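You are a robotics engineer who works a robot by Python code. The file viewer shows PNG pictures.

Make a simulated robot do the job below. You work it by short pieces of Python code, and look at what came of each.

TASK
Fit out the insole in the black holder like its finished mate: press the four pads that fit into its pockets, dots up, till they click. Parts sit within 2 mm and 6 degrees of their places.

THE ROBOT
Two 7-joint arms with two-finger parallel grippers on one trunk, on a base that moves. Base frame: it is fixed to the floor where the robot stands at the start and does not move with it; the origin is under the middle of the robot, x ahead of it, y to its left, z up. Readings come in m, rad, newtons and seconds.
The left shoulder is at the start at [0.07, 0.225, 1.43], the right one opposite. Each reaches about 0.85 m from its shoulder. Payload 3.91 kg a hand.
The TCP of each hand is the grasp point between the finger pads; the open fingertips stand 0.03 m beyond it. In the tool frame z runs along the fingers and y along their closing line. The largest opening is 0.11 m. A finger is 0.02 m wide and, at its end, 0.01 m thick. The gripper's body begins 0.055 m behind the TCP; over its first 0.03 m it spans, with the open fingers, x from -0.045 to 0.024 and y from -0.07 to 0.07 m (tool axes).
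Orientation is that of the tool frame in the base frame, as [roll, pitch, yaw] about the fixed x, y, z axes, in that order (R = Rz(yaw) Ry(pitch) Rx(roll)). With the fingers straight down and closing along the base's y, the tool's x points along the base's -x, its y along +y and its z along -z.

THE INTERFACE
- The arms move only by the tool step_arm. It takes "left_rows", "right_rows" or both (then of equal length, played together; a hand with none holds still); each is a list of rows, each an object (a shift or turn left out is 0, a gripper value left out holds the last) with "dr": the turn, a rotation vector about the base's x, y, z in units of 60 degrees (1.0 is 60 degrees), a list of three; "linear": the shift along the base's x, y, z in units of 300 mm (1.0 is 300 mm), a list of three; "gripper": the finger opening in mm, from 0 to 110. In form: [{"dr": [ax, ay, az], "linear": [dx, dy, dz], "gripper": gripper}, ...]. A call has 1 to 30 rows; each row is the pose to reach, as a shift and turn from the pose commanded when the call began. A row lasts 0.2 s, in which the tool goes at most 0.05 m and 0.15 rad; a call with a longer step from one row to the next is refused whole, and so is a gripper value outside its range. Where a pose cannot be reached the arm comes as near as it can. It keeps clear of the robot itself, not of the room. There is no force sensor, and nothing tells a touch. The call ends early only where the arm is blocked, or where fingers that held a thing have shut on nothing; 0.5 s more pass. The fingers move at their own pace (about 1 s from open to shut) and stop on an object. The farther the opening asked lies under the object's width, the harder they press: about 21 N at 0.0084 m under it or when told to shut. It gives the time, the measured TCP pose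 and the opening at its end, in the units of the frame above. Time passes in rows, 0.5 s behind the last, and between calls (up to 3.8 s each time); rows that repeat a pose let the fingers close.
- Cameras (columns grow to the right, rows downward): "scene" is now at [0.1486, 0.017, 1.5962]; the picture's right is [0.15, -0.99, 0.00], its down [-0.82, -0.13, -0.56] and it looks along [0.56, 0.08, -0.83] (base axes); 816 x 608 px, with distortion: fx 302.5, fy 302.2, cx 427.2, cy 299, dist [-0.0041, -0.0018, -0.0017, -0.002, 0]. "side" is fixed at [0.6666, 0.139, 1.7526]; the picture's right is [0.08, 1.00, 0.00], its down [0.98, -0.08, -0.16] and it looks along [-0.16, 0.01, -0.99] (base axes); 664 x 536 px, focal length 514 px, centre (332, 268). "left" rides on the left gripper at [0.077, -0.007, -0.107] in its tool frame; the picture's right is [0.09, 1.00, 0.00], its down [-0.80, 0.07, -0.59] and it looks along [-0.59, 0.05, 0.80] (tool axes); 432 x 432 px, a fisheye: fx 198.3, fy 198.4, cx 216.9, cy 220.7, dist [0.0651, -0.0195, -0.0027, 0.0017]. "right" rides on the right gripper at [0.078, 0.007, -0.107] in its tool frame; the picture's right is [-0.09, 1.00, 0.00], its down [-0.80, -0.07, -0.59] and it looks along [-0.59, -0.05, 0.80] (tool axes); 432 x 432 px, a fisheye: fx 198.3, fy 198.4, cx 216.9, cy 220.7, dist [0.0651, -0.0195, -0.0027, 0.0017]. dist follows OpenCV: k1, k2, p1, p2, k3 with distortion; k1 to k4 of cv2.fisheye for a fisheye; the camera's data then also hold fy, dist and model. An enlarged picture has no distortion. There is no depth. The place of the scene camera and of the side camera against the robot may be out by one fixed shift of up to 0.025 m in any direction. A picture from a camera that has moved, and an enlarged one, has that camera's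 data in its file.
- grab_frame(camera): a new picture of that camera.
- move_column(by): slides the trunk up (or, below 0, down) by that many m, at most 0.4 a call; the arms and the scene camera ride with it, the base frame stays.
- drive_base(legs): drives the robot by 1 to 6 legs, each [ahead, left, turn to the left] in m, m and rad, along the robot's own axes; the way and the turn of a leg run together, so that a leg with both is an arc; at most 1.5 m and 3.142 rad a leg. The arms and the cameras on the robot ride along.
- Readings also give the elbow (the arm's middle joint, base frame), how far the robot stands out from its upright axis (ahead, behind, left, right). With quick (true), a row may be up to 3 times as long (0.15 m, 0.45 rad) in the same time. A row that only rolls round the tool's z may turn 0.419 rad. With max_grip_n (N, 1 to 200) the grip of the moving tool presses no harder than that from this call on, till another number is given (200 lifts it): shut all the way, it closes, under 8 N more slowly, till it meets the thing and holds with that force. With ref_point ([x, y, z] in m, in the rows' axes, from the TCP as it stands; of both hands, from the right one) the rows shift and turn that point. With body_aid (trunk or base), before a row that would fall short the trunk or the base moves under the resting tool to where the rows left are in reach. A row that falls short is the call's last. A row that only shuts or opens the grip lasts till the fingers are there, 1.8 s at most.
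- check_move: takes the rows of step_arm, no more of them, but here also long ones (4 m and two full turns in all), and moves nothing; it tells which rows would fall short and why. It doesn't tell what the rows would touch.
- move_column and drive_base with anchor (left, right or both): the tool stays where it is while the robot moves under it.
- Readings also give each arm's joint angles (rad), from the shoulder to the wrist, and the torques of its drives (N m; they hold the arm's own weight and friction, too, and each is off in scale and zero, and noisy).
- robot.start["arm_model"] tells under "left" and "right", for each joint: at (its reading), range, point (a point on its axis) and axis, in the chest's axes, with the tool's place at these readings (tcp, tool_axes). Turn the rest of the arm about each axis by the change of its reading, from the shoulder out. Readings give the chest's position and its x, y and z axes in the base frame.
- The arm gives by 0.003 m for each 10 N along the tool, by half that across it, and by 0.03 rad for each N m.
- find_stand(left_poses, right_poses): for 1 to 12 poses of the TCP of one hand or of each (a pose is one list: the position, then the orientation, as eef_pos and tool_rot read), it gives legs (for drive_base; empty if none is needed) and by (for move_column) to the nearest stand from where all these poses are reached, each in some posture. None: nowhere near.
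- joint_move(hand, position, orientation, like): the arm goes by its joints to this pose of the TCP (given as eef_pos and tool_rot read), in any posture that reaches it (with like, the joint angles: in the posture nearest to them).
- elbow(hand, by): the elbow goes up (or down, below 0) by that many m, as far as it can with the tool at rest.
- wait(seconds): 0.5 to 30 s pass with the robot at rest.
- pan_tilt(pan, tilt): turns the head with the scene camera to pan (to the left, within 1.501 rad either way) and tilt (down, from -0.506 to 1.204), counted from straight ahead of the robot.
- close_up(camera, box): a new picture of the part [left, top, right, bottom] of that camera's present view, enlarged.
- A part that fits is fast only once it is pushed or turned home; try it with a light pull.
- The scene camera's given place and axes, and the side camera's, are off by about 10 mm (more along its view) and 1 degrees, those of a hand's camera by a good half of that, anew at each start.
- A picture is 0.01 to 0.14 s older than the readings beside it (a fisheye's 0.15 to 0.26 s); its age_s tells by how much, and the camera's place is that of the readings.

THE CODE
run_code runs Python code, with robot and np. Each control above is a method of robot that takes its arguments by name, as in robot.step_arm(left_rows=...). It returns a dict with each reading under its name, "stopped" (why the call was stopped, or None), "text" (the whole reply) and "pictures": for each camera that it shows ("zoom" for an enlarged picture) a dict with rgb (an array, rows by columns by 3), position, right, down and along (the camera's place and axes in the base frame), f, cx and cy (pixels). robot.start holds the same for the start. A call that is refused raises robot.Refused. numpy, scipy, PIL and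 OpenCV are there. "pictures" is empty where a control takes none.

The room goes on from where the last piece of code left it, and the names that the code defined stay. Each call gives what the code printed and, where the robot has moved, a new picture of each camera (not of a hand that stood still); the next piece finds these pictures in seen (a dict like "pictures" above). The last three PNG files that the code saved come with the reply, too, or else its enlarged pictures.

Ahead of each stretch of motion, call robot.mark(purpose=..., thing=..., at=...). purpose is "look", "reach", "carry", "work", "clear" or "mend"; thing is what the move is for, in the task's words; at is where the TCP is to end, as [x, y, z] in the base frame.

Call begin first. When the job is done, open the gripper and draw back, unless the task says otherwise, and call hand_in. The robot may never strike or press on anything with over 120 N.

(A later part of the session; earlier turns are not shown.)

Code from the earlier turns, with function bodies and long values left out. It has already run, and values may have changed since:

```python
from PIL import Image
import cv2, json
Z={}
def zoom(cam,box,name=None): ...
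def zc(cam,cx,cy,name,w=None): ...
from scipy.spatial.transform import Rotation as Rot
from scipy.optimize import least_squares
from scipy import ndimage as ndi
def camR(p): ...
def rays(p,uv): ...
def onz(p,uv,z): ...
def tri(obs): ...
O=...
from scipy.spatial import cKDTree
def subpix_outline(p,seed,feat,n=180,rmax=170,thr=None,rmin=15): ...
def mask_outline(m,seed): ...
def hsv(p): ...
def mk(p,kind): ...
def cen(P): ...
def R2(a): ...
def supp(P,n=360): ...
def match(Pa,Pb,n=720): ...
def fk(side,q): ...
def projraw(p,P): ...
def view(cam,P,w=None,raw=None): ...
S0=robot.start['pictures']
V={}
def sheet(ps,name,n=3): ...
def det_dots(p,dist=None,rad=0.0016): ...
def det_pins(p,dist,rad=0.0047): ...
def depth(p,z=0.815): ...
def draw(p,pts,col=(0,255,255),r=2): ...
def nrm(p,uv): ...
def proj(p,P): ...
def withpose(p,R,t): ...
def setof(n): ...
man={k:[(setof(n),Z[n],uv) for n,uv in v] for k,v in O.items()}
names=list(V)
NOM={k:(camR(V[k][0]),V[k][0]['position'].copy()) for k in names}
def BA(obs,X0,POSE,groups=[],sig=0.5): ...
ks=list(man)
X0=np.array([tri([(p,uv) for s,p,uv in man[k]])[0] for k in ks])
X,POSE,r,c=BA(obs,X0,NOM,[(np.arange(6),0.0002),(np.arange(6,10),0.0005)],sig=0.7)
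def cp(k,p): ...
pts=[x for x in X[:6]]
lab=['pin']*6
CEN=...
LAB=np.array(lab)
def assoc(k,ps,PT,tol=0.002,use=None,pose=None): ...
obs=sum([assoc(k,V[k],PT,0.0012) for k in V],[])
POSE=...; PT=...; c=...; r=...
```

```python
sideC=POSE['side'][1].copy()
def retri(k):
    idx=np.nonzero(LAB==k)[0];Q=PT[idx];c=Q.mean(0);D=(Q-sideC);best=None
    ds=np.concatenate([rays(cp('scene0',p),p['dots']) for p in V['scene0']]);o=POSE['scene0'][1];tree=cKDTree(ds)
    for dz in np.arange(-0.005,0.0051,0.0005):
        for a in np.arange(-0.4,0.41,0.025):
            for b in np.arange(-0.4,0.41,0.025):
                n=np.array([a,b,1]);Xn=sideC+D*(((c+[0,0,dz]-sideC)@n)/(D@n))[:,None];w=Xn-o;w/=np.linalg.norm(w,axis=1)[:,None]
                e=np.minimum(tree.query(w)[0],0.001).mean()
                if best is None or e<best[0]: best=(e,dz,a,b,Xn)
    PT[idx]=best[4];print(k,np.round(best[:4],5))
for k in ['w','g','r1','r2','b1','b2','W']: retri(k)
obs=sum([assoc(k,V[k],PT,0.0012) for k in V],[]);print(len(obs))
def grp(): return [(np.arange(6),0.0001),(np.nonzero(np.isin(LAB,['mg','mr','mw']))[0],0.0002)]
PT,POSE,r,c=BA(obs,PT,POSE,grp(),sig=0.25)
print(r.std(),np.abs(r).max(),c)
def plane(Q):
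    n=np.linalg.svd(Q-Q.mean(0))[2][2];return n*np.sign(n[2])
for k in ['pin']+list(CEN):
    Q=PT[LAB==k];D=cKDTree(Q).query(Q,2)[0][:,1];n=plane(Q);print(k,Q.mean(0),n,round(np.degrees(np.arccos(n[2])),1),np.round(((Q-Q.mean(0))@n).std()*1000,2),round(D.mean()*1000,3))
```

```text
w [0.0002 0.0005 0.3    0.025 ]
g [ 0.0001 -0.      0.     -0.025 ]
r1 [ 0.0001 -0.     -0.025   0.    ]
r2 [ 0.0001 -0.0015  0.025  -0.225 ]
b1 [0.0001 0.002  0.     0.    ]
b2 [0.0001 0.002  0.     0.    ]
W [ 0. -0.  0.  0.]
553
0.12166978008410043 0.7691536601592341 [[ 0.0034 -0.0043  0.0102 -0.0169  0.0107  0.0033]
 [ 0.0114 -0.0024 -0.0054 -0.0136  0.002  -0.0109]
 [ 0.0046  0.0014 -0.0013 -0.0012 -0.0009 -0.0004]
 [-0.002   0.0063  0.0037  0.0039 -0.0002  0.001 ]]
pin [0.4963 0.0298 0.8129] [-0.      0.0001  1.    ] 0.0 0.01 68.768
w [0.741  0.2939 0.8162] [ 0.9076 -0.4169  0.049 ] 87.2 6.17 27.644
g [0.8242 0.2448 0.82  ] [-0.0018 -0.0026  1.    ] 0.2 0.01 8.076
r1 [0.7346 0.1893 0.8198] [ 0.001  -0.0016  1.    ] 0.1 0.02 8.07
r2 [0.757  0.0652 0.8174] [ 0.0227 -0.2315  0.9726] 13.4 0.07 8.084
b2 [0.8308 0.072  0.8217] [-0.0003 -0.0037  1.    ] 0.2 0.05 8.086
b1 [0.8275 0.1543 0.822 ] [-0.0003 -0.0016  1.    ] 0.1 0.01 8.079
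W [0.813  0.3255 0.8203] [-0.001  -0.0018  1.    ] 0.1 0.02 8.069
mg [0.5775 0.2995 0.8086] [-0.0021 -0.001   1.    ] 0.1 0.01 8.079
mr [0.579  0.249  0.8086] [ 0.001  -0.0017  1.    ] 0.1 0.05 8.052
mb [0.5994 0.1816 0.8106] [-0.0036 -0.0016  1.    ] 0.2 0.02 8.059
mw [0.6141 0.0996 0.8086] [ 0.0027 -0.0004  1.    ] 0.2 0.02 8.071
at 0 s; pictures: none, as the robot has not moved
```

```python
idx=np.nonzero(LAB=='w')[0]; sideC=POSE['side'][1].copy()
q=cp('side',V['side'][6]);Pw=onz(q,q['dots'],0.8198);PT[idx]=Pw[np.linalg.norm(Pw[:,:2]-CEN['w'],axis=1)<0.03];retri('w')
GRID={};PAD={}
for k in CEN:
    Q=PT[LAB==k];n=plane(Q);c0=Q[np.linalg.norm(Q-Q.mean(0),axis=1).argmin()]
    d=Q-c0;j=np.argsort(np.linalg.norm(d,axis=1))[1];ex=d[j]-n*(d[j]@n);ex/=np.linalg.norm(ex);R=np.stack([ex,np.cross(n,ex),n],1)
    g=np.round(d@R/0.008);g[:,2]=0
    if np.ptp(g[:,1])>np.ptp(g[:,0]):
        R=R@Rot.from_euler('z',np.pi/2).as_matrix();g=np.round(d@R/0.008);g[:,2]=0
    GRID[k]=g*0.008;PAD[k]=(R,c0);print(k,np.abs(d-GRID[k]@R.T).max())
def BA2(obs,POSE,sig=0.25,PR={}):
    global PT,PAD
    ns=list(POSE);n=len(ns);ks=list(PAD);m=len(ks)
    ci=np.array([ns.index(o[0]) for o in obs]);pi=np.array([o[1] for o in obs]);uv=np.array([o[2] for o in obs]);ff=np.array([o[3] for o in obs])
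    x0=np.r_[np.concatenate([np.r_[Rot.from_matrix(POSE[k][0]@NOM[k][0].T).as_rotvec(),POSE[k][1]-NOM[k][1]] for k in ns]),np.zeros(6*m),PT[:6,:2].ravel(),PT[:6,2].mean()]
    pr=np.concatenate([PR.get(k,[0.017]*3+[0.012]*3 if k[0]=='s' else [0.006]*3+[0.0035]*3) for k in ns]);P0=dict(PAD)
    def un(x):
        c=x[:6*n].reshape(n,6);e=x[6*n:6*n+6*m].reshape(m,6);X=np.zeros_like(PT);X[:6,:2]=x[-13:-1].reshape(6,2);X[:6,2]=x[-1];pd={}
        for i,k in enumerate(ks):
            pd[k]=(Rot.from_rotvec(e[i,:3]).as_matrix()@P0[k][0],P0[k][1]+e[i,3:]);X[LAB==k]=GRID[k]@pd[k][0].T+pd[k][1]
        return np.array([Rot.from_rotvec(c[i,:3]).as_matrix()@NOM[k][0] for i,k in enumerate(ns)]),np.array([NOM[k][1]+c[i,3:] for i,k in enumerate(ns)]),X,pd
    def f(x):
        R,t,X,pd=un(x);c=np.einsum('ni,nij->nj',X[pi]-t[ci],R[ci]);r=(c[:,:2]/c[:,2:]-uv)*ff[:,None]/sig
        fl=np.concatenate([pd[k][0][:2,2]/0.001 for k in ks if k not in('w','r2')]);z=lambda k:pd[k][1][2]
        return np.r_[r.ravel(),x[:6*n]/pr,fl,np.array([z('mg')-z('mw'),z('mr')-z('mw'),z('b1')-z('b2'),z('g')-z('r1')])/0.00005]
    s=least_squares(f,x0,loss='soft_l1',f_scale=2,x_scale=0.001,max_nfev=80);R,t,PT,PAD=un(s.x)
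    return {k:(R[i],t[i]) for i,k in enumerate(ns)},f(s.x)[:2*len(obs)].reshape(-1,2)*sig,s.x[:6*n].reshape(n,6)
for tol in (0.0007,0.0004):
    obs=sum([assoc(k,V[k],PT,tol) for k in V],[]);POSE,r,c=BA2(obs,POSE);print(len(obs),r.std(),np.abs(r).max())
print(c,PT[:6])
for k,(R,t) in PAD.items(): print(k,t,R[:,2],np.degrees(np.arctan2(R[1,0],R[0,0])))
```

```text
w [ 0.0003 -0.      0.3     0.025 ]
w 0.00018922593615022798
g 0.00012186652938638888
r1 0.00017521602013136073
r2 0.0002277061769133705
b2 0.0003005496333221176
b1 0.000254538972617447
W 0.0002308871644356343
mg 8.946376832293622e-05
mr 0.00016386317797572973
mb 0.0002559202338356763
mw 0.00020097157335853544
553 0.13295075382170501 1.199387145686185
551 0.12228363036607394 0.7765521544174159
[[ 0.0041 -0.0027  0.0101 -0.0186  0.0098 -0.0028]
 [ 0.0106 -0.0011 -0.0055 -0.0106  0.0038 -0.0144]
 [ 0.0044  0.0027 -0.0012 -0.0011  0.0012  0.0002]
 [-0.0026  0.0075  0.0037  0.0035 -0.0024  0.0011]] [[ 0.4218  0.1678  0.8166]
 [ 0.4933  0.1849  0.8166]
 [ 0.448  -0.0172  0.8166]
 [ 0.552   0.0115  0.8166]
 [ 0.5057 -0.0847  0.8166]
 [ 0.5469 -0.0771  0.8166]]
w [0.7364 0.2916 0.8231] [0.2828 0.0251 0.9589] 60.50660739663025
g [0.8192 0.2437 0.8231] [-0.0001 -0.      1.    ] -37.857480002949316
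r1 [0.7305 0.1886 0.8231] [ 0.0002 -0.0002  1.    ] -65.05795326092667
r2 [0.7527 0.0658 0.8208] [ 0.0221 -0.228   0.9734] 159.43297226324123
b2 [0.8279 0.0709 0.8251] [-0.0001 -0.      1.    ] -67.31898213135828
b1 [0.8237 0.1565 0.8251] [-0.0001 -0.      1.    ] 94.92523926659979
W [0.8095 0.3208 0.8233] [-0.0001  0.      1.    ] -65.07883185262929
mg [0.5751 0.2978 0.8122] [-0. -0.  1.] 103.22920089382268
mr [0.5765 0.2478 0.8122] [0.0003 0.0001 1.    ] 13.177040135644821
mb [0.5959 0.1784 0.8141] [-0.0001  0.      1.    ] -76.803439937673
mw [0.6112 0.0999 0.8122] [0.0002 0.     1.    ] 103.15644536455247
at 0 s; pictures: none, as the robot has not moved
```

```python
def refine_edge(p,c,F=None,half=4):
    """c: closed contour px -> subpixel edge (max colour gradient along normal)"""
    F=p['rgb'].astype(float) if F is None else F
    if F.ndim==2: F=F[...,None]
    k=3;t=np.roll(c,-k,0)-np.roll(c,k,0);t/=np.linalg.norm(t,axis=1)[:,None];n=np.c_[t[:,1],-t[:,0]]
    s=np.arange(-half,half+.01,0.25);U=c[:,None,:]+s[None,:,None]*n[:,None,:]
    pr=np.stack([ndi.map_coordinates(F[...,i],[U[...,1],U[...,0]],order=1,mode='nearest') for i in range(F.shape[2])],-1)
    g=np.linalg.norm(ndi.gaussian_filter1d(pr,2.5,axis=1,order=1),axis=2);gm=g.max(1);j=g.argmax(1)
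    w=np.clip(g-0.6*gm[:,None],0,None)*(np.abs(np.arange(len(s))[None]-j[:,None])<8);o=(w*s).sum(1)/(w.sum(1)+1e-9)
    return c+o[:,None]*n,gm*4,n
PC={'g':(.519,-.0505),'r2':(.4995,-.004),'b2':(.486,.066),'w':(.4645,.1455)}
def pocket_px(q,k):
    s=proj(q,[*PC[k],0.812])[0];h,w=q['rgb'].shape[:2]
    if not(20<s[0]<w-20 and 20<s[1]<h-20): return None
    Vv=q['rgb'][...,0].astype(float);Y=(hsv(q)[...,1]>140)&(Vv>180);thr=np.median(Vv[Y])*0.8
    m=ndi.binary_opening(Vv<thr);l,_=ndi.label(m);m=l==l[int(s[1]),int(s[0])]
    if m[0].any() or m[-1].any() or m[:,0].any() or m[:,-1].any(): return None
    return refine_edge(q,mask_outline(m,s),Vv,3)[0]
PK={k:[] for k in PC}
for s in V:
    for p in V[s]:
        for k in PC:
            c=pocket_px(cp(s,p),k)
            if c is not None: PK[k].append((s,p,c))
for k in PC:
    zs=np.arange(0.808,0.818,0.0001);e=[np.std([supp(onz(cp(s,p),c,z)[:,:2],72) for s,p,c in PK[k]],axis=0).mean() for z in zs]
    z=zs[np.argmin(e)];print(k,z,min(e)*1000)
    for s,p,c in PK[k]:
        P=onz(cp(s,p),c,z)[:,:2];print('   ',s,cen(P)*1000,supp(P-cen(P)).mean()*1000)
```

```text
g 0.817899999999999 0.5162466510545686
    side [520.1677 -46.9958] 17.663325966361548
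    right0 [520.9994 -46.6157] 17.74892387398452
    left0 [520.7089 -48.1398] 17.657730160104393
r2 0.817899999999999 0.43703523199677746
    side [500.0383  -1.9572] 25.373856594142993
    scene0 [500.8008  -1.644 ] 25.37825105282704
    scene0 [500.7911  -1.6414] 25.395489065858442
    right0 [500.7932  -1.3927] 25.5070583131809
    left0 [500.5481  -2.9546] 25.42072894753411
b2 0.817899999999999 0.4266109779199011
    side [487.8046  66.8457] 27.186319172142625
    scene0 [488.5584  67.223 ] 27.17352783744668
    scene0 [488.5436  67.204 ] 27.19562046091891
    right0 [488.4086  67.4692] 27.28505519904171
    left0 [488.2927  66.0626] 27.194089885280537
    left0 [488.2698  66.0683] 27.23587452514698
w 0.817899999999999 0.40779681071225854
    side [462.8353 149.0495] 25.65115921264462
    scene0 [463.5861 149.3866] 25.67527565636911
    right0 [463.4008 149.9338] 25.731444424879385
    left0 [463.2658 148.486 ] 25.726457744306952
at 0 s; pictures: none, as the robot has not moved
```

```python
for k in PC:
    zs=np.arange(0.815,0.825,0.0001);e=[np.std([supp(onz(cp(s,p),c,z)[:,:2],72) for s,p,c in PK[k]],axis=0).mean() for z in zs]
    z=zs[np.argmin(e)];print(k,z,min(e)*1000)
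    for s,p,c in PK[k]:
        P=onz(cp(s,p),c,z)[:,:2];print('   ',s,cen(P)*1000,supp(P-cen(P)).mean()*1000)
```

```text
g 0.8190999999999995 0.046597968735632614
    side [520.3323 -46.7436] 17.640582179202628
    right0 [520.3847 -46.6975] 17.681568753302283
    left0 [520.3187 -46.6989] 17.59697813013301
r2 0.8190999999999995 0.06055472893137699
    side [500.2288  -1.763 ] 25.341184514440847
    scene0 [500.2309  -1.6088] 25.338382594719523
    scene0 [500.2212  -1.6062] 25.3555935273584
    right0 [500.2552  -1.6462] 25.410261966363972
    left0 [500.2273  -1.6691] 25.333268052339076
b2 0.8189999999999995 0.06682901321156991
    side [487.9937  66.9425] 27.15423047020593
    scene0 [488.0536  67.1561] 27.13439645288168
    scene0 [488.0388  67.1371] 27.156457261752937
    right0 [487.9586  66.9974] 27.190140195617573
    left0 [488.0372  67.0233] 27.10832453097336
    left0 [488.0144  67.029 ] 27.14997738946899
w 0.8189999999999995 0.0484020371608461
    side [463.0539 149.0493] 25.62088249893825
    scene0 [463.1173 149.2014] 25.638301837896517
    right0 [463.0378 149.175 ] 25.641933880814918
    left0 [463.0892 149.1867] 25.645321042442042
at 0 s; pictures: none, as the robot has not moved
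```

```python
from scipy.spatial import ConvexHull
ZI=0.81905
def polar(P,c,n=360):
    d=P-c;a=np.arctan2(d[:,1],d[:,0]);o=np.argsort(a);A=np.arange(n)*2*np.pi/n-np.pi
    return A,np.interp(A,a[o],np.linalg.norm(d,axis=1)[o],period=2*np.pi)
POCK={}
for k in PC:
    Ps=[onz(cp(s,p),c,ZI)[:,:2] for s,p,c in PK[k]];c0=np.mean([cen(P) for P in Ps],0);A=polar(Ps[0],c0)[0];r=np.mean([polar(P,cen(P))[1] for P in Ps],0)
    POCK[k]=(c0,np.c_[r*np.cos(A),r*np.sin(A)]);PC[k]=tuple(c0)
def shrink(P,c):
    t=np.roll(P,-3,0)-np.roll(P,3,0);t/=np.linalg.norm(t,axis=1)[:,None];return P-c*np.c_[t[:,1],-t[:,0]]
def solid(k,x):
    # x: th,dx,dy,clear,top,bottom ; pad frame coords
    Q=shrink(POCK[k][1],x[3])@R2(x[0]).T+x[1:3];return np.r_[np.c_[Q,np.full(len(Q),x[4])],np.c_[Q,np.full(len(Q),x[5])]]
def resamp(P,step=1.0):
    P=np.r_[P,P[:1]];s=np.r_[0,np.cumsum(np.linalg.norm(np.diff(P,axis=0),axis=1))];u=np.arange(0,s[-1],step);return np.c_[np.interp(u,s,P[:,0]),np.interp(u,s,P[:,1])]
def sil(q,X):
    u=proj(q,X);return resamp(u[ConvexHull(u).vertices])
def lines(p,Ls,col=(0,255,255),closed=True,sc=1):
    im=p['rgb'].copy()
    if sc!=1: im=cv2.resize(im,None,fx=sc,fy=sc,interpolation=cv2.INTER_CUBIC)
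    for L in Ls: cv2.polylines(im,[np.round(((np.clip(L,-4000,4000)+.5)*sc-.5)*16).astype(np.int32)],closed,col,1,cv2.LINE_AA,4)
    return {**p,'rgb':im}
def crop(p,P,h=130):
    u,v=np.round(proj(p,P)[0]).astype(int);H,W=p['rgb'].shape[:2];x0=int(np.clip(u-h,0,W-2*h));y0=int(np.clip(v-h,0,H-2*h))
    return {**p,'rgb':np.ascontiguousarray(p['rgb'][y0:y0+2*h,x0:x0+2*h]),'cx':p['cx']-x0,'cy':p['cy']-y0}
rot0={'g':-38.5,'r2':214,'b2':170,'w':43};SH={};out=[]
V6={k:view('scene',PAD[k][1]+[.012,-.005,.005],w=60,raw=S0['scene']) for k in PC}
for k in PC:
    R,t=PAD[k];ya=np.arctan2(R[1,0],R[0,0]);x=np.array([-(np.radians(rot0[k])+ya),0,0,0.0007,-0.0003,-0.0103 if k=='b2' else -0.0083])
    qs=[]
    for s in V:
        for p in V[s]+([V6[k]] if s=='scene0' else []):
            q=cp(s,p);u=proj(q,solid(k,x)@R.T+t);h,w=p['rgb'].shape[:2]
            if u.min()>5 and u[:,0].max()<w-5 and u[:,1].max()<h-5 and (s[0]=='s' or (s=='right0' and k=='w')): qs.append(q)
    for it in range(4):
        E=[refine_edge(q,sil(q,solid(k,x)@R.T+t),half=3 if it<2 else 2) for q in qs]
        def f(x):
            X=solid(k,x)@R.T+t
            return np.r_[np.concatenate([((proj(q,X)@n[::3].T).max(0)-(e[::3]*n[::3]).sum(1)) for q,(e,g,n) in zip(qs,E)]),(x[4]+0.0003)/0.0002]
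        s_=least_squares(f,x,x_scale=[0.01]+[0.001]*5,loss='soft_l1',f_scale=0.4);x=s_.x
    SH[k]=x;print(k,len(qs),np.degrees(x[0])%90,x[1:]*1000,np.median(np.abs(s_.fun)))
    for q in (qs[0],cp('scene0',V6[k])):
        q=crop(q,t,150);X=solid(k,x)@R.T+t;out.append(lines(q,[proj(q,X[:360]),proj(q,X[360:])],sc=1.5))
sheet(out,'a.png',4)
out=[]
for s,p in [('right0',V['right0'][1]),('left0',V['left0'][1])]:
    q=crop(cp(s,p),[*PC['b2'],ZI],120);P=POCK['b2'][1]+POCK['b2'][0]
    out.append(lines(q,[],sc=3));out.append(lines(q,[proj(q,np.c_[P,np.full(360,z)]) for z in (ZI,ZI-0.004)],sc=3))
sheet(out,'b.png',2)
```

```text
g 5 76.62901408322755 [ 0.074   0.1933  0.5092 -1.6608 -8.8801] 0.19068075723372147
r2 3 76.79535896246881 [ 1.2631 -0.5106  0.6374 -0.7069 -8.3756] 0.2586281485151858
b2 3 76.94621123822095 [-0.4968 -0.6497  0.0659 -0.422  -9.8048] 0.5153819830330804
w 4 77.71760385655145 [ 1.8916  0.2009  1.2033 -0.3012 -9.4206] 0.37048557391258896
at 0 s; pictures: a.png, b.png
```

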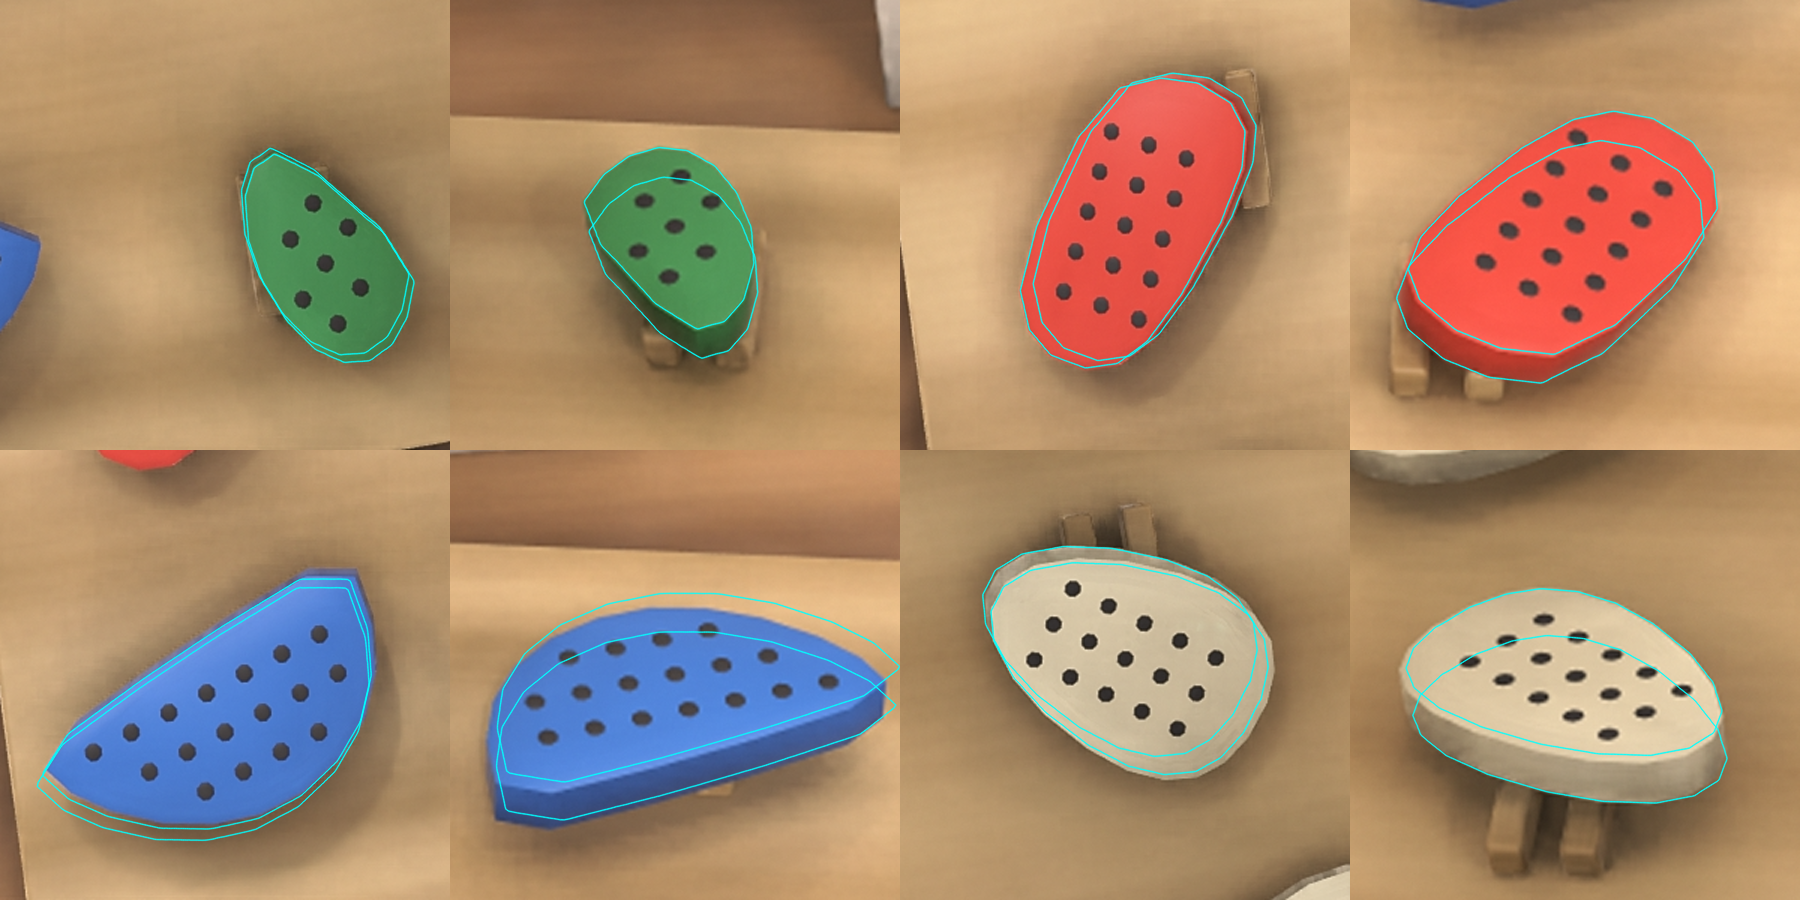

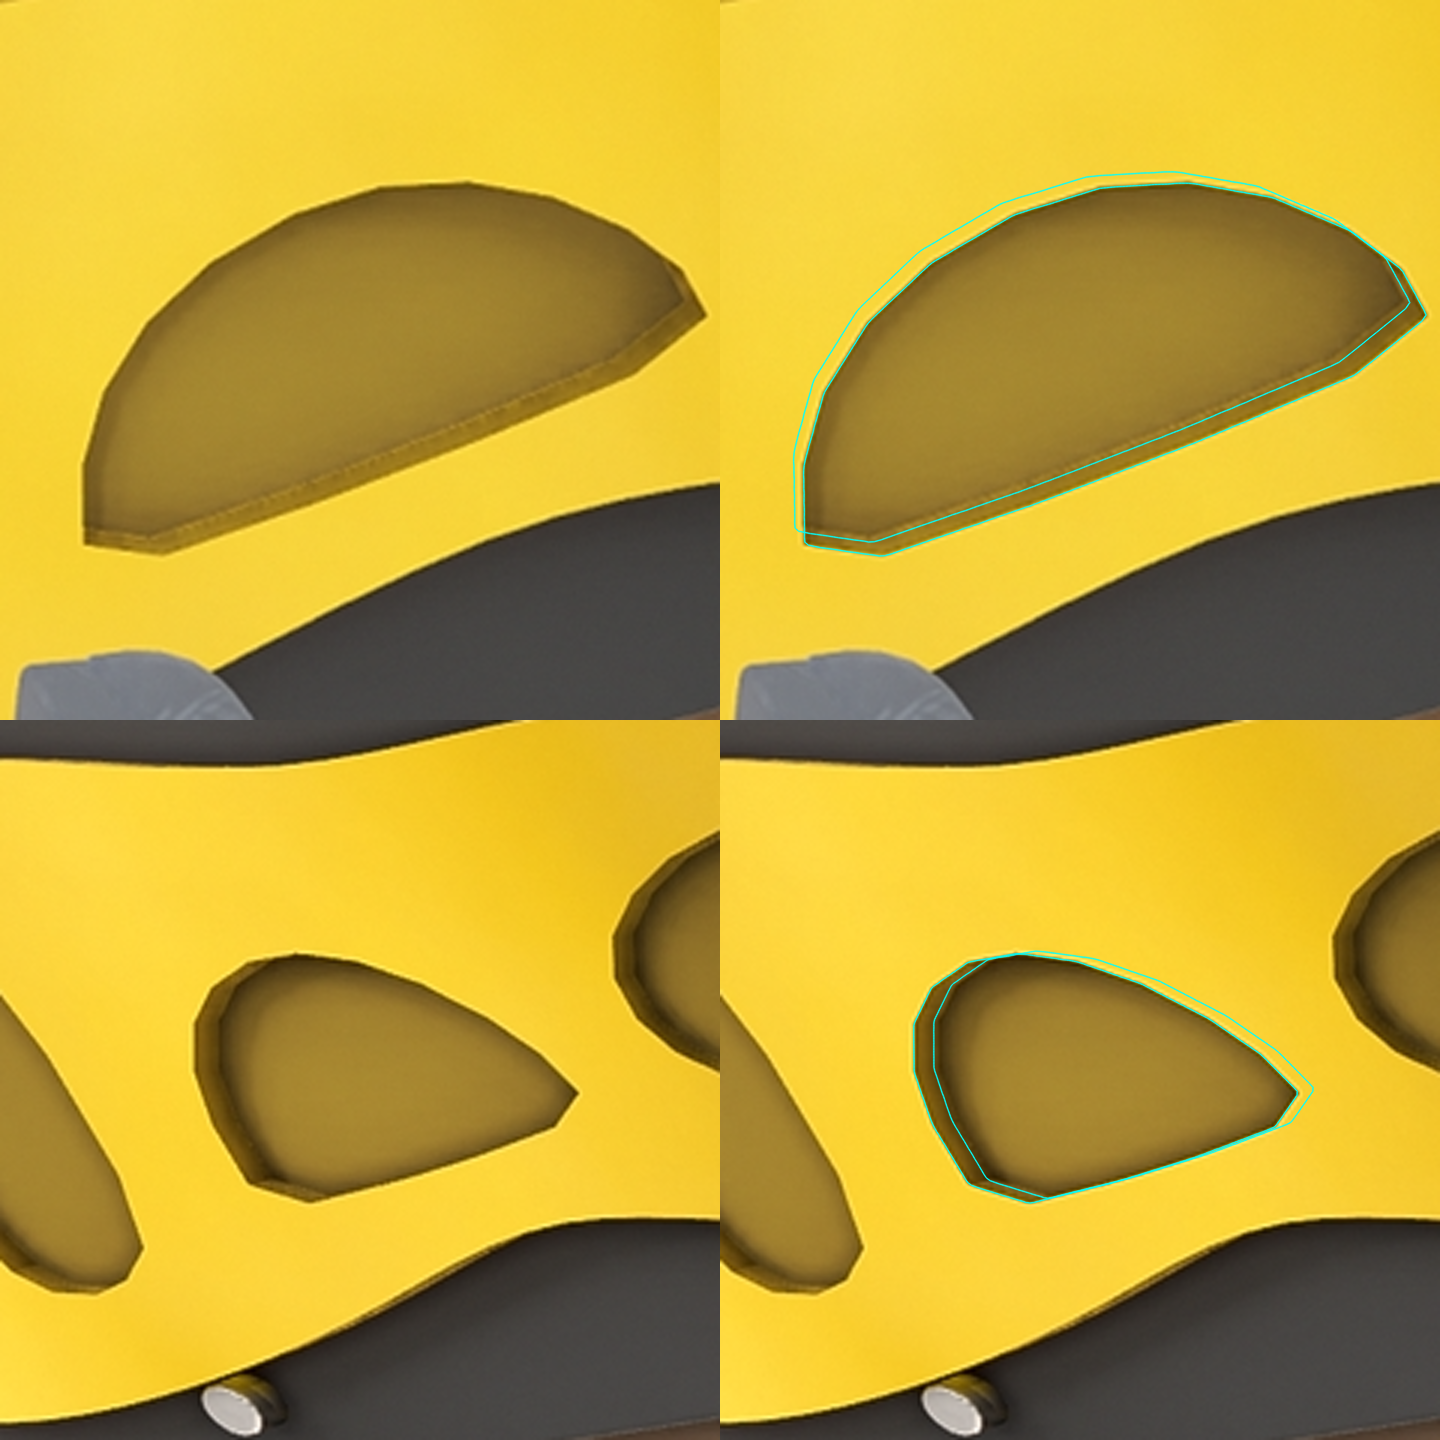

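```python
def fitshape(k,qs,x,halves=(8,6,4,3,2,2)):
    R,t=PAD[k]
    for hf in halves:
        E=[]
        for q in qs:
            F=q['rgb'].astype(float);F=F/(F.sum(2,keepdims=True)+10)*(400 if hf>3 else 300)
            if hf<=3: F=np.dstack([F,q['rgb'].astype(float)*0.35])
            E.append(refine_edge(q,sil(q,solid(k,x)@R.T+t),F,half=hf))
        def f(x):
            X=solid(k,x)@R.T+t
            return np.r_[np.concatenate([((proj(q,X)@n[::3].T).max(0)-(e[::3]*n[::3]).sum(1)) for q,(e,g,n) in zip(qs,E)]),(x[4]+0.0017)/0.0005,(x[3]-0.00055)/(0.00002 if hf>2 else 0.0005)]
        s_=least_squares(f,x,x_scale=[0.01]+[0.001]*5,loss='soft_l1',f_scale=0.4 if hf<4 else 3);x=s_.x
    print(k,len(qs),np.degrees(x[0])%90,x[1:]*1000,np.median(np.abs(s_.fun)));return x
out=[];QS={}
for k in PC:
    R,t=PAD[k];x=SH[k].copy();x[3:]=[0.00055,-0.0017,-0.0108 if k=='b2' else -0.0088]
    if k=='b2': x[1:3]=GRID[k].mean(0)[:2]
    qs=[]
    for s in V:
        for p in V[s]+([V6[k]] if s=='scene0' else []):
            q=cp(s,p);u=proj(q,solid(k,x)@R.T+t);h,w=p['rgb'].shape[:2]
            if u.min()>5 and u[:,0].max()<w-5 and u[:,1].max()<h-5 and (s[0]=='s' or (s=='right0' and k=='w')): qs.append(q)
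    QS[k]=qs;x=SH[k]=fitshape(k,qs,x)
    for q in (qs[0],cp('scene0',V6[k])):
        q=crop(q,t,150);X=solid(k,x)@R.T+t;out.append(lines(q,[proj(q,X[:360]),proj(q,X[360:])],sc=1.5))
sheet(out,'a.png',4)
# mate's top height from its outline, overlay
q=cp('left0',V['left0'][3]);q2=cp('side',V['side'][3]);q3=cp('scene0',V['scene0'][2])
def ymask(q):
    h=hsv(q);return (h[...,0]>18)&(h[...,0]<32)&(h[...,1]>150)&(h[...,2]>175)
c3=refine_edge(q3,mask_outline(ymask(q3),(340,380)),half=2)[0]
c2=refine_edge(q2,mask_outline(ymask(q2),(400,330)),half=2)[0];c2=c2[(c2[:,0]>220)]
for z in np.arange(0.806,0.811,0.0005):
    A=onz(q3,resamp(c3,0.2),z);B=onz(q2,c2,z);print(z,np.median(cKDTree(A).query(B)[0])*1000)
print('board',tri([(cp('side',V['side'][6]),(632,1578-1072)),(cp('scene0',Z['s_padsL']),(197,83))]))
print('board',tri([(cp('side',Z['pads']),(9,151)),(cp('scene0',Z['s_pads']),(732,443))]))
print('shelf front top',tri([(cp('side',Z['d_shelf']),(1018-816,119)),(cp('scene0',Z['s_shelf']),(474,419))]))
print('shelf back top',tri([(cp('side',Z['d_shelf']),(1142-816,461)),(cp('scene0',Z['s_shelf']),(487,280))]))
print('sign low',tri([(cp('side',Z['d_shelf']),(1091-816,108)),(cp('scene0',Z['s_shelf']),(427,414))]))
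print('sign top',tri([(cp('side',Z['d_shelf']),(1462-816,484)),(cp('scene0',Z['s_shelf']),(346,44))]))
print('FINISHED',tri([(cp('side',Z['pads']),(400,484)),(cp('scene0',Z['s_pads']),(380,77))]))
print('table back corner',onz(cp('scene0',Z['s_pads2']),[[732,118],[0,170]],0.800))
```

```text
g 5 76.3841503769245 [ 0.0669  0.2391  0.5307 -1.8054 -8.8316] 0.15135165561396224
r2 3 76.57256345171692 [ 1.2146 -0.587   0.5341 -1.0131 -8.3373] 0.19752690525193373
b2 3 76.68552285173266 [ -2.7727  -2.0669   0.3666  -1.6282 -10.2503] 0.1635679927125011
w 4 76.56270167061832 [ 3.0447 -0.1164  0.478  -1.4716 -9.3161] 0.1921428099024851
0.806 0.5596688809900031
0.8065 0.2598585669245421
0.8069999999999999 0.04830515878636118
0.8074999999999999 0.2970640475684471
0.8079999999999998 0.6130674558178502
0.8084999999999998 0.9367032927944037
0.8089999999999997 1.257624234930936
0.8094999999999997 1.5796505776596264
0.8099999999999996 1.9027996026082088
0.8104999999999996 2.2223028022237794
0.8109999999999995 2.538517514302333
board (array([0.8485, 0.3691, 0.8051]), [np.float64(1.2138009825647699e-05), np.float64(1.2138009825599931e-05)])
board (array([0.7032, 0.0161, 0.8047]), [np.float64(5.992060530175511e-05), np.float64(5.992060530172397e-05)])
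shelf front top (array([0.6604, 0.3606, 0.9847]), [np.float64(0.0010859574385468536), np.float64(0.0010859574385467083)])
shelf back top (array([0.8606, 0.4124, 0.9813]), [np.float64(7.811799700081941e-05), np.float64(7.811799700103815e-05)])
sign low (array([0.6569, 0.4041, 0.9887]), [np.float64(0.0011290422535903944), np.float64(0.0011290422535905078)])
sign top (array([0.8043, 0.4409, 1.2467]), [np.float64(0.0009305100937338431), np.float64(0.0009305100937335574)])
FINISHED (array([0.8928, 0.2242, 0.8372]), [np.float64(0.0002207434411603778), np.float64(0.00022074344116031184)])
table back corner [[ 0.9737 -0.0227  0.8   ]
 [ 0.8685  0.4109  0.8   ]]
at 0 s; pictures: a.png
```

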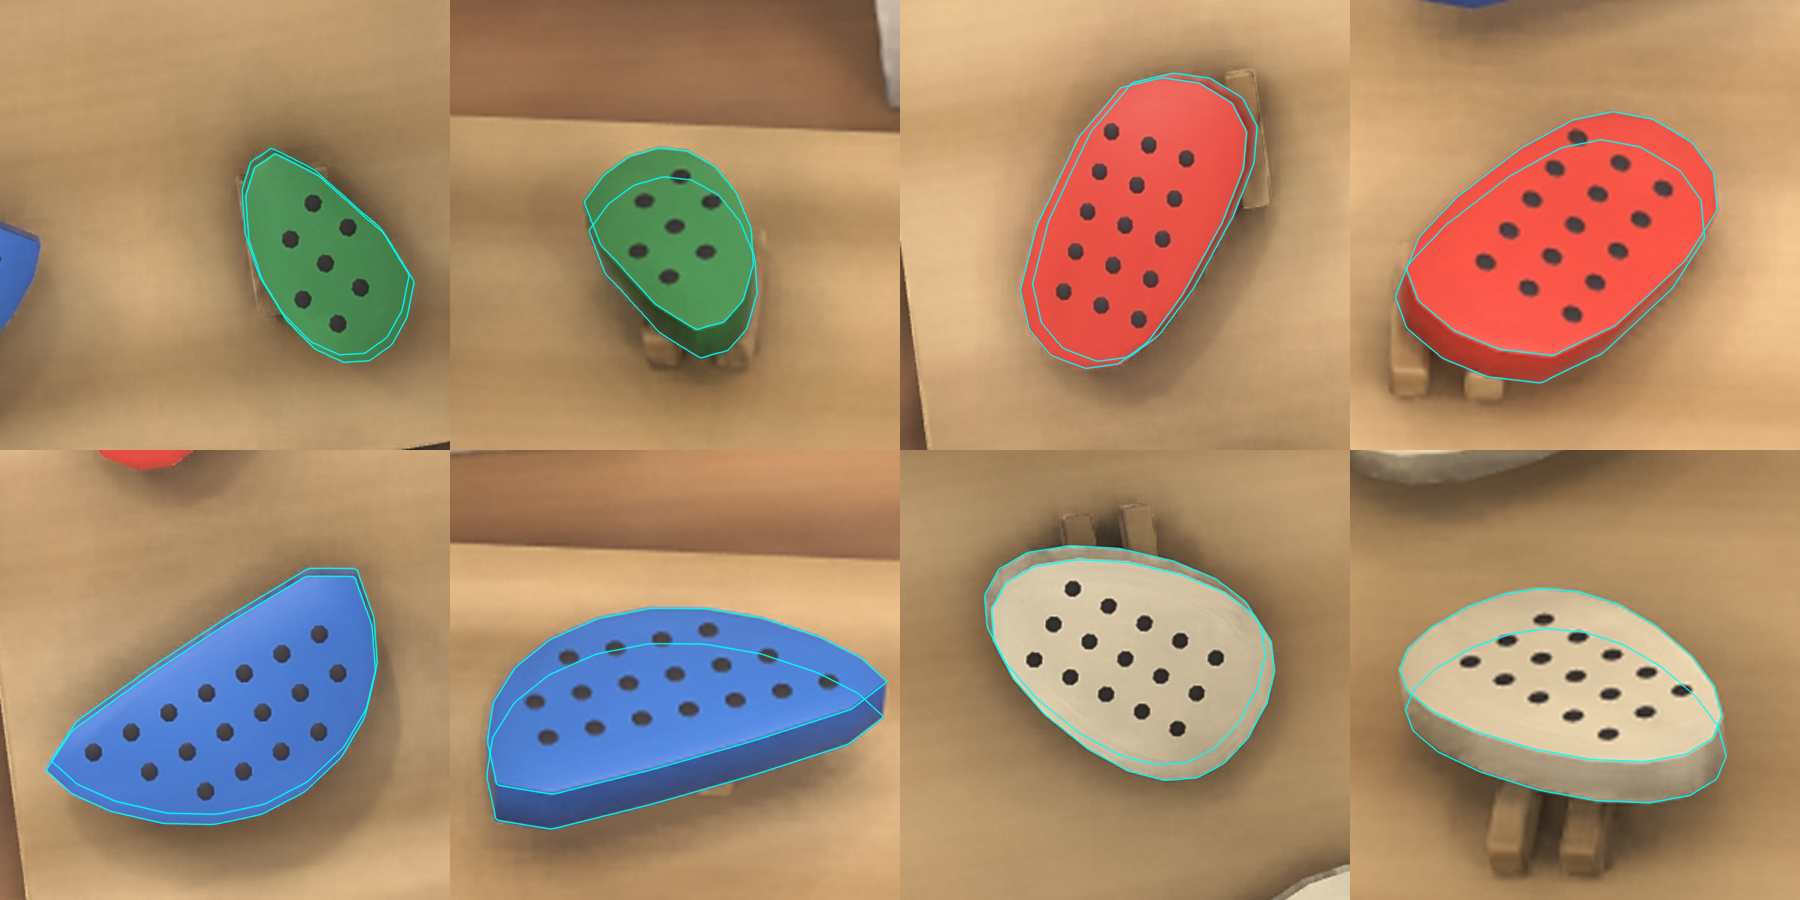

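```python
ST=robot.start
def tool(st=None,side='left'):
    st=st or ST;return Rot.from_euler('xyz',st[side+'_tool_rot']).as_matrix(),np.array(st[side+'_eef_pos'])
def fingers(gap):
    L=[]
    for s in (1,-1):
        y=s*gap/2;y2=s*(gap/2+0.01)
        L.append(np.array([[-.01,y,0],[-.01,y,.03],[.01,y,.03],[.01,y,0]]));L.append(np.array([[-.01,y,.03],[.01,y,.03],[.01,y2,.03],[-.01,y2,.03]]))
    return L
out=[];FV={}
for side,cam,s,sg,w in [('left','scene','scene0',1,40),('left','scene','scene0',-1,40),('left','side','side',-1,50),('left','left','left0',1,72),('left','left','left0',-1,72),('right','scene','scene0',1,40),('right','side','side',1,50),('right','right','right0',1,72)]:
    R,t=tool(side=side);P=R@[0,sg*0.058,0.022]+t
    p=view(cam,P,w=w,raw=cp(s,S0[cam]));q=cp(s,p);q=crop(q,P,216);FV[side,cam,sg]=q
    out.append(lines(q,[proj(q,L@R.T+t) for L in fingers(0.11)]))
sheet(out,'a.png',4)
```

```text
at 0 s; pictures: a.png
```

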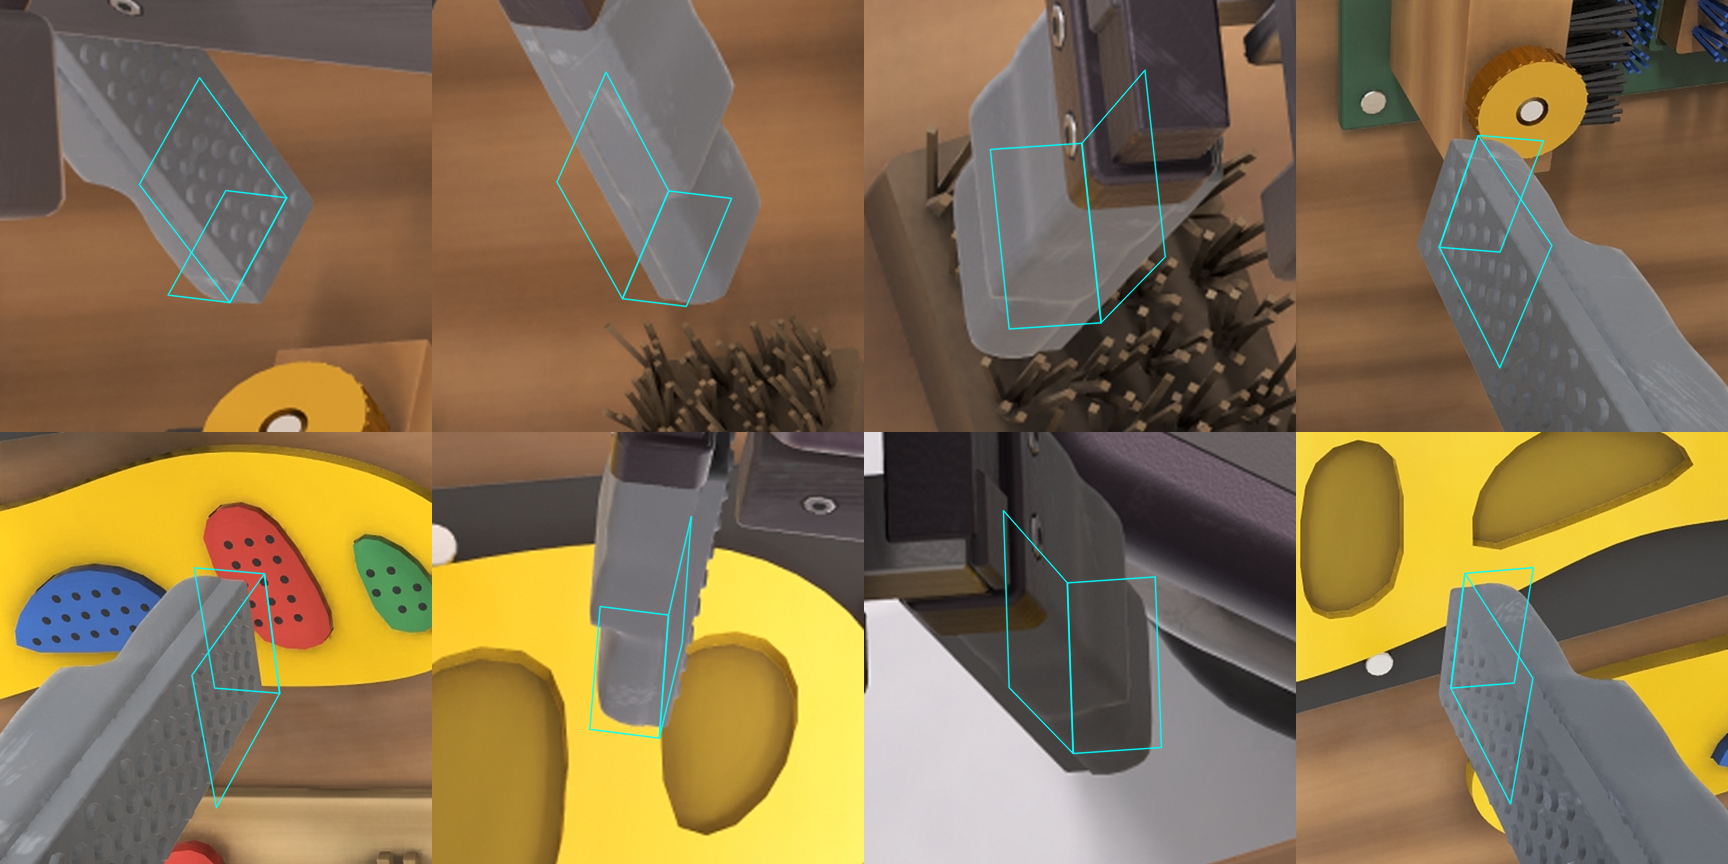

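```python
def gridcrop(q,u,v,h=25,sc=8):
    im=q['rgb'][v-h:v+h,u-h:u+h].astype(float);lo,hi=np.percentile(im,0.5),np.percentile(im,99.5);im=np.clip((im-lo)/(hi-lo)*255,0,255).astype(np.uint8)
    im=cv2.resize(im,None,fx=sc,fy=sc,interpolation=cv2.INTER_CUBIC)
    for a in range(-20,21,10):
        for b in range(-20,21,10): cv2.circle(im,((h+a)*sc+sc//2,(h+b)*sc+sc//2),3 if a==b==0 else 1,(255,0,0) if a==b==0 else (0,255,255),-1)
    return {'rgb':im}
C=[(('left','scene',1),313,204),(('left','scene',1),263,303),(('left','left',1),123,251),(('left','left',1),159,140),(('left','left',-1),262,263),(('left','left',-1),246,149),(('left','scene',-1),226,298),(('left','side',-1),205,348)]
sheet([gridcrop(FV[k],u,v) for k,u,v in C],'a.png',4)
```

```text
at 0 s; pictures: a.png
```

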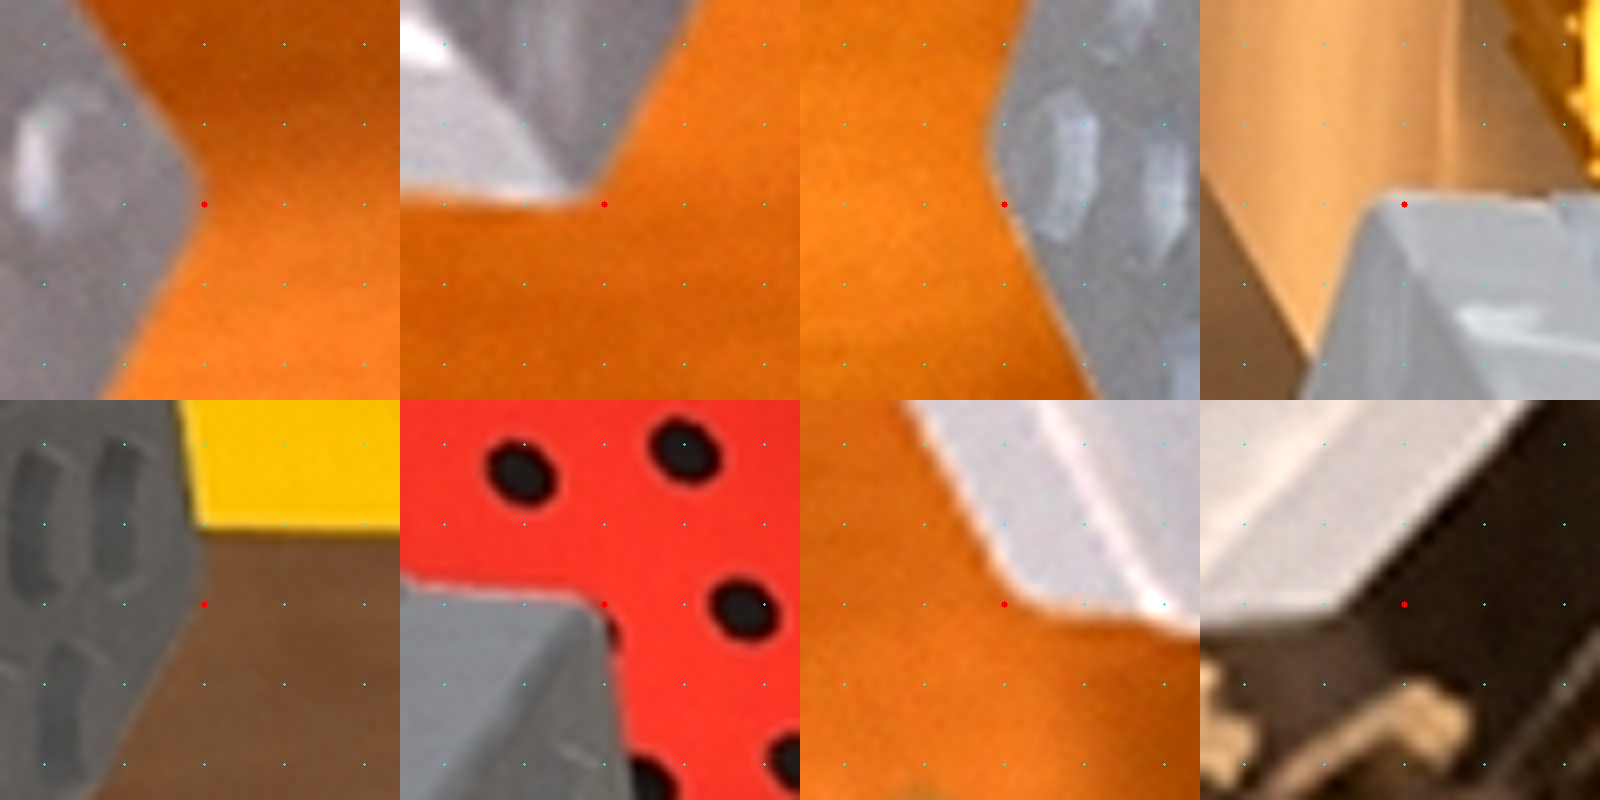

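```python
CC=[(('left','scene',1),-1,313.8,203),(('left','scene',1),1,261.2,303.3),(('left','left',1),-1,120,245.3),(('left','left',1),1,155.2,138),(('left','left',-1),-1,262.2,261.8),(('left','left',-1),1,245.7,148),(('left','scene',-1),1,228.3,299),(('left','side',-1),-1,196.6,349.3)]
R0,t0=tool(robot.start)
def f(x):
    R=Rot.from_rotvec(x[:3]).as_matrix()@R0;t=t0+x[3:6]
    return np.r_[np.concatenate([proj(FV[k],R@[sx*x[6],k[2]*x[7],0.03]+t)[0]-[u,v] for k,sx,u,v in CC]),x[:3]/0.004]
s=least_squares(f,[0,0,0,0,0,0,.01,.055],x_scale=0.001);print(s.x*1000,s.fun)
Rt=Rot.from_rotvec(s.x[:3]).as_matrix()@R0;tt=t0+s.x[3:6]
HE=(Rt.T@POSE['left0'][0],Rt.T@(POSE['left0'][1]-tt));HEn=(R0.T@NOM['left0'][0],R0.T@(NOM['left0'][1]-t0))
print(HE[1],HEn[1],Rot.from_matrix(HE[0]@HEn[0].T).as_rotvec())
# seated poses and grasp directions
SEAT={}
for k in PC:
    x=SH[k];x[0]=x[0]-np.radians(np.degrees(x[0])%90)+np.radians(76.58)
    R=Rot.from_euler('z',-x[0]).as_matrix();t=np.r_[POCK[k][0]-R[:2,:2]@x[1:3],ZI+(0.0072 if k=='b2' else 0.0052)];SEAT[k]=(R,t)
img=np.full((500,2000,3),255,np.uint8)
for i,k in enumerate(PC):
    Q=solid(k,SH[k])[:360,:2];s=supp(Q,720);w=s[:360]+s[360:];a=np.radians(w.argmin()/2);print(k,w.min(),w.argmin()/2)
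    o=np.array([250+500*i,250]);T=lambda P:((P*[1,-1]*6000+o)*16).astype(np.int32)
    cv2.polylines(img,[T(Q)],True,(0,0,0),1,cv2.LINE_AA,4)
    for g in GRID[k]: cv2.circle(img,tuple(int(v) for v in T(g[:2])),48,(0,0,0),-1,cv2.LINE_AA,4)
    cv2.circle(img,tuple(int(v) for v in T(SH[k][1:3])),48,(255,0,0),-1,cv2.LINE_AA,4)
    vx=cv2.approxPolyDP((Q*1000).astype(np.float32),0.12,True)[:,0];e=np.roll(vx,-1,0)-vx
    print(np.round(np.c_[vx,np.degrees(np.arctan2(-e[:,0],e[:,1]))],1).tolist())
Image.fromarray(img).save('a.png')
```

```text
[-1.0755 -1.6648  2.5997  2.2091 -3.113  -3.1643  9.6954 55.7547] [ 0.6205 -1.019  -0.5901 -0.0432  0.1815 -1.1075 -0.1959  0.1082 -0.6572 -1.3951 -0.1851 -0.5324 -0.5514 -0.95    0.2911  0.7557 -0.2689 -0.4162
  0.6499]
[ 0.0759 -0.0052 -0.1096] [ 0.0773 -0.0059 -0.1052] [ 0.0015  0.0091 -0.0011]
g 0.024770723017907982 157.0
[[-7.400000095367432, -20.600000381469727, -91.5999984741211], [-6.699999809265137, -20.600000381469727, -74.30000305175781], [-1.7000000476837158, -19.200000762939453, -52.599998474121094], [4.900000095367432, -14.100000381469727, -37.0], [9.800000190734863, -7.599999904632568, -23.799999237060547], [13.0, -0.4000000059604645, -11.100000381469727], [14.5, 7.099999904632568, 10.0], [13.399999618530273, 13.199999809265137, 37.20000076293945], [10.600000381469727, 16.899999618530273, 59.0], [9.800000190734863, 17.399999618530273, 68.5], [6.0, 18.899999618530273, 84.4000015258789], [4.699999809265137, 19.0, 93.5999984741211], [-0.30000001192092896, 18.700000762939453, 111.30000305175781], [-6.400000095367432, 16.299999237060547, 141.3000030517578], [-6.800000190734863, 15.899999618530273, 156.10000610351562], [-10.699999809265137, 7.0, 173.10000610351562], [-12.699999809265137, -9.0, -176.1999969482422], [-12.5, -11.699999809265137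, -170.8000030517578], [-11.300000190734863, -18.799999237060547, -113.5999984741211]]
r2 0.0330195366785188 77.5
[[-28.600000381469727, 7.099999904632568, 179.6999969482422], [-28.600000381469727, -0.20000000298023224, -153.39999389648438], [-25.600000381469727, -6.300000190734863, -126.9000015258789], [-19.700000762939453, -10.699999809265137, -110.4000015258789], [-9.300000190734863, -14.600000381469727, -102.9000015258789], [6.400000095367432, -18.200000762939453, -95.0], [17.600000381469727, -19.200000762939453, -77.9000015258789], [24.700000762939453, -17.600000381469727, -42.900001525878906], [28.899999618530273, -13.100000381469727, -11.300000190734863], [30.299999237060547, -6.0, 10.5], [29.0, 1.0, 22.399999618530273], [28.5, 2.4000000953674316, 31.200000762939453], [24.700000762939453, 8.5, 41.29999923706055], [24.200000762939453, 9.100000381469727, 65.9000015258789], [13.100000381469727, 14.100000381469727, 80.69999694824219], [-6.099999904632568, 17.299999237060547, 92.19999694824219], [-18.899999618530273, 16.799999237060547, 122.0999984741211], [-25.600000381469727, 12.600000381469727, 151.1999969482422]]
b2 0.03412575013618081 95.5
[[33.70000076293945, -8.699999809265137, 23.100000381469727], [31.299999237060547, -3.0999999046325684, 40.0], [25.700000762939453, 3.5999999046325684, 51.099998474121094], [17.799999237060547, 9.899999618530273, 62.29999923706055], [9.399999618530273, 14.300000190734863, 74.80000305175781], [0.4000000059604645, 16.799999237060547, 89.9000015258789], [-8.5, 16.799999237060547, 105.4000015258789], [-17.5, 14.300000190734863, 121.69999694824219], [-24.5, 10.0, 136.60000610351562], [-26.0, 8.399999618530273, 139.89999389648438], [-30.299999237060547, 3.4000000953674316, 157.6999969482422], [-33.099998474121094, -3.5999999046325684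, 165.5], [-33.70000076293945, -5.699999809265137, 174.0], [-34.5, -14.0, -144.89999389648438], [-34.20000076293945, -14.399999618530273, -116.69999694824219], [-26.100000381469727, -18.5, -86.9000015258789], [-9.699999809265137, -17.600000381469727, -84.4000015258789], [8.800000190734863, -15.699999809265137, -81.9000015258789], [25.399999618530273, -13.399999618530273, -71.5999984741211], [26.899999618530273, -12.800000190734863, -60.400001525878906], [33.29999923706055, -9.199999809265137, -38.20000076293945]]
w 0.04026807738534922 87.0
[[28.399999618530273, 9.899999618530273, 29.899999618530273], [27.5, 11.5, 35.599998474121094], [24.799999237060547, 15.300000190734863, 59.0], [19.600000381469727, 18.399999618530273, 75.5999984741211], [17.399999618530273, 19.0, 79.19999694824219], [11.899999618530273, 20.0, 92.69999694824219], [2.9000000953674316, 19.600000381469727, 102.9000015258789], [-8.5, 17.0, 112.9000015258789], [-17.5, 13.199999809265137, 125.80000305175781], [-24.399999618530273, 8.300000190734863, 147.89999389648438], [-27.799999237060547, 2.700000047683716, -179.60000610351562], [-27.799999237060547, -3.0, -148.39999389648438], [-24.600000381469727, -8.199999809265137, -135.60000610351562], [-23.899999618530273, -8.899999618530273, -125.0999984741211], [-17.100000381469727, -13.699999809265137, -112.4000015258789], [-8.399999618530273, -17.299999237060547, -102.30000305175781], [3.299999952316284, -19.799999237060547, -92.80000305175781], [12.0, -20.299999237060547, -78.80000305175781], [18.799999237060547, -18.899999618530273, -68.5999984741211], [19.600000381469727, -18.600000381469727, -58.900001525878906], [24.799999237060547, -15.5, -34.70000076293945], [28.299999237060547, -10.5, -14.600000381469727], [30.0, -3.5999999046325684, 0.30000001192092896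], [30.0, 4.0, 15.0]]
at 0 s; pictures: a.png
```

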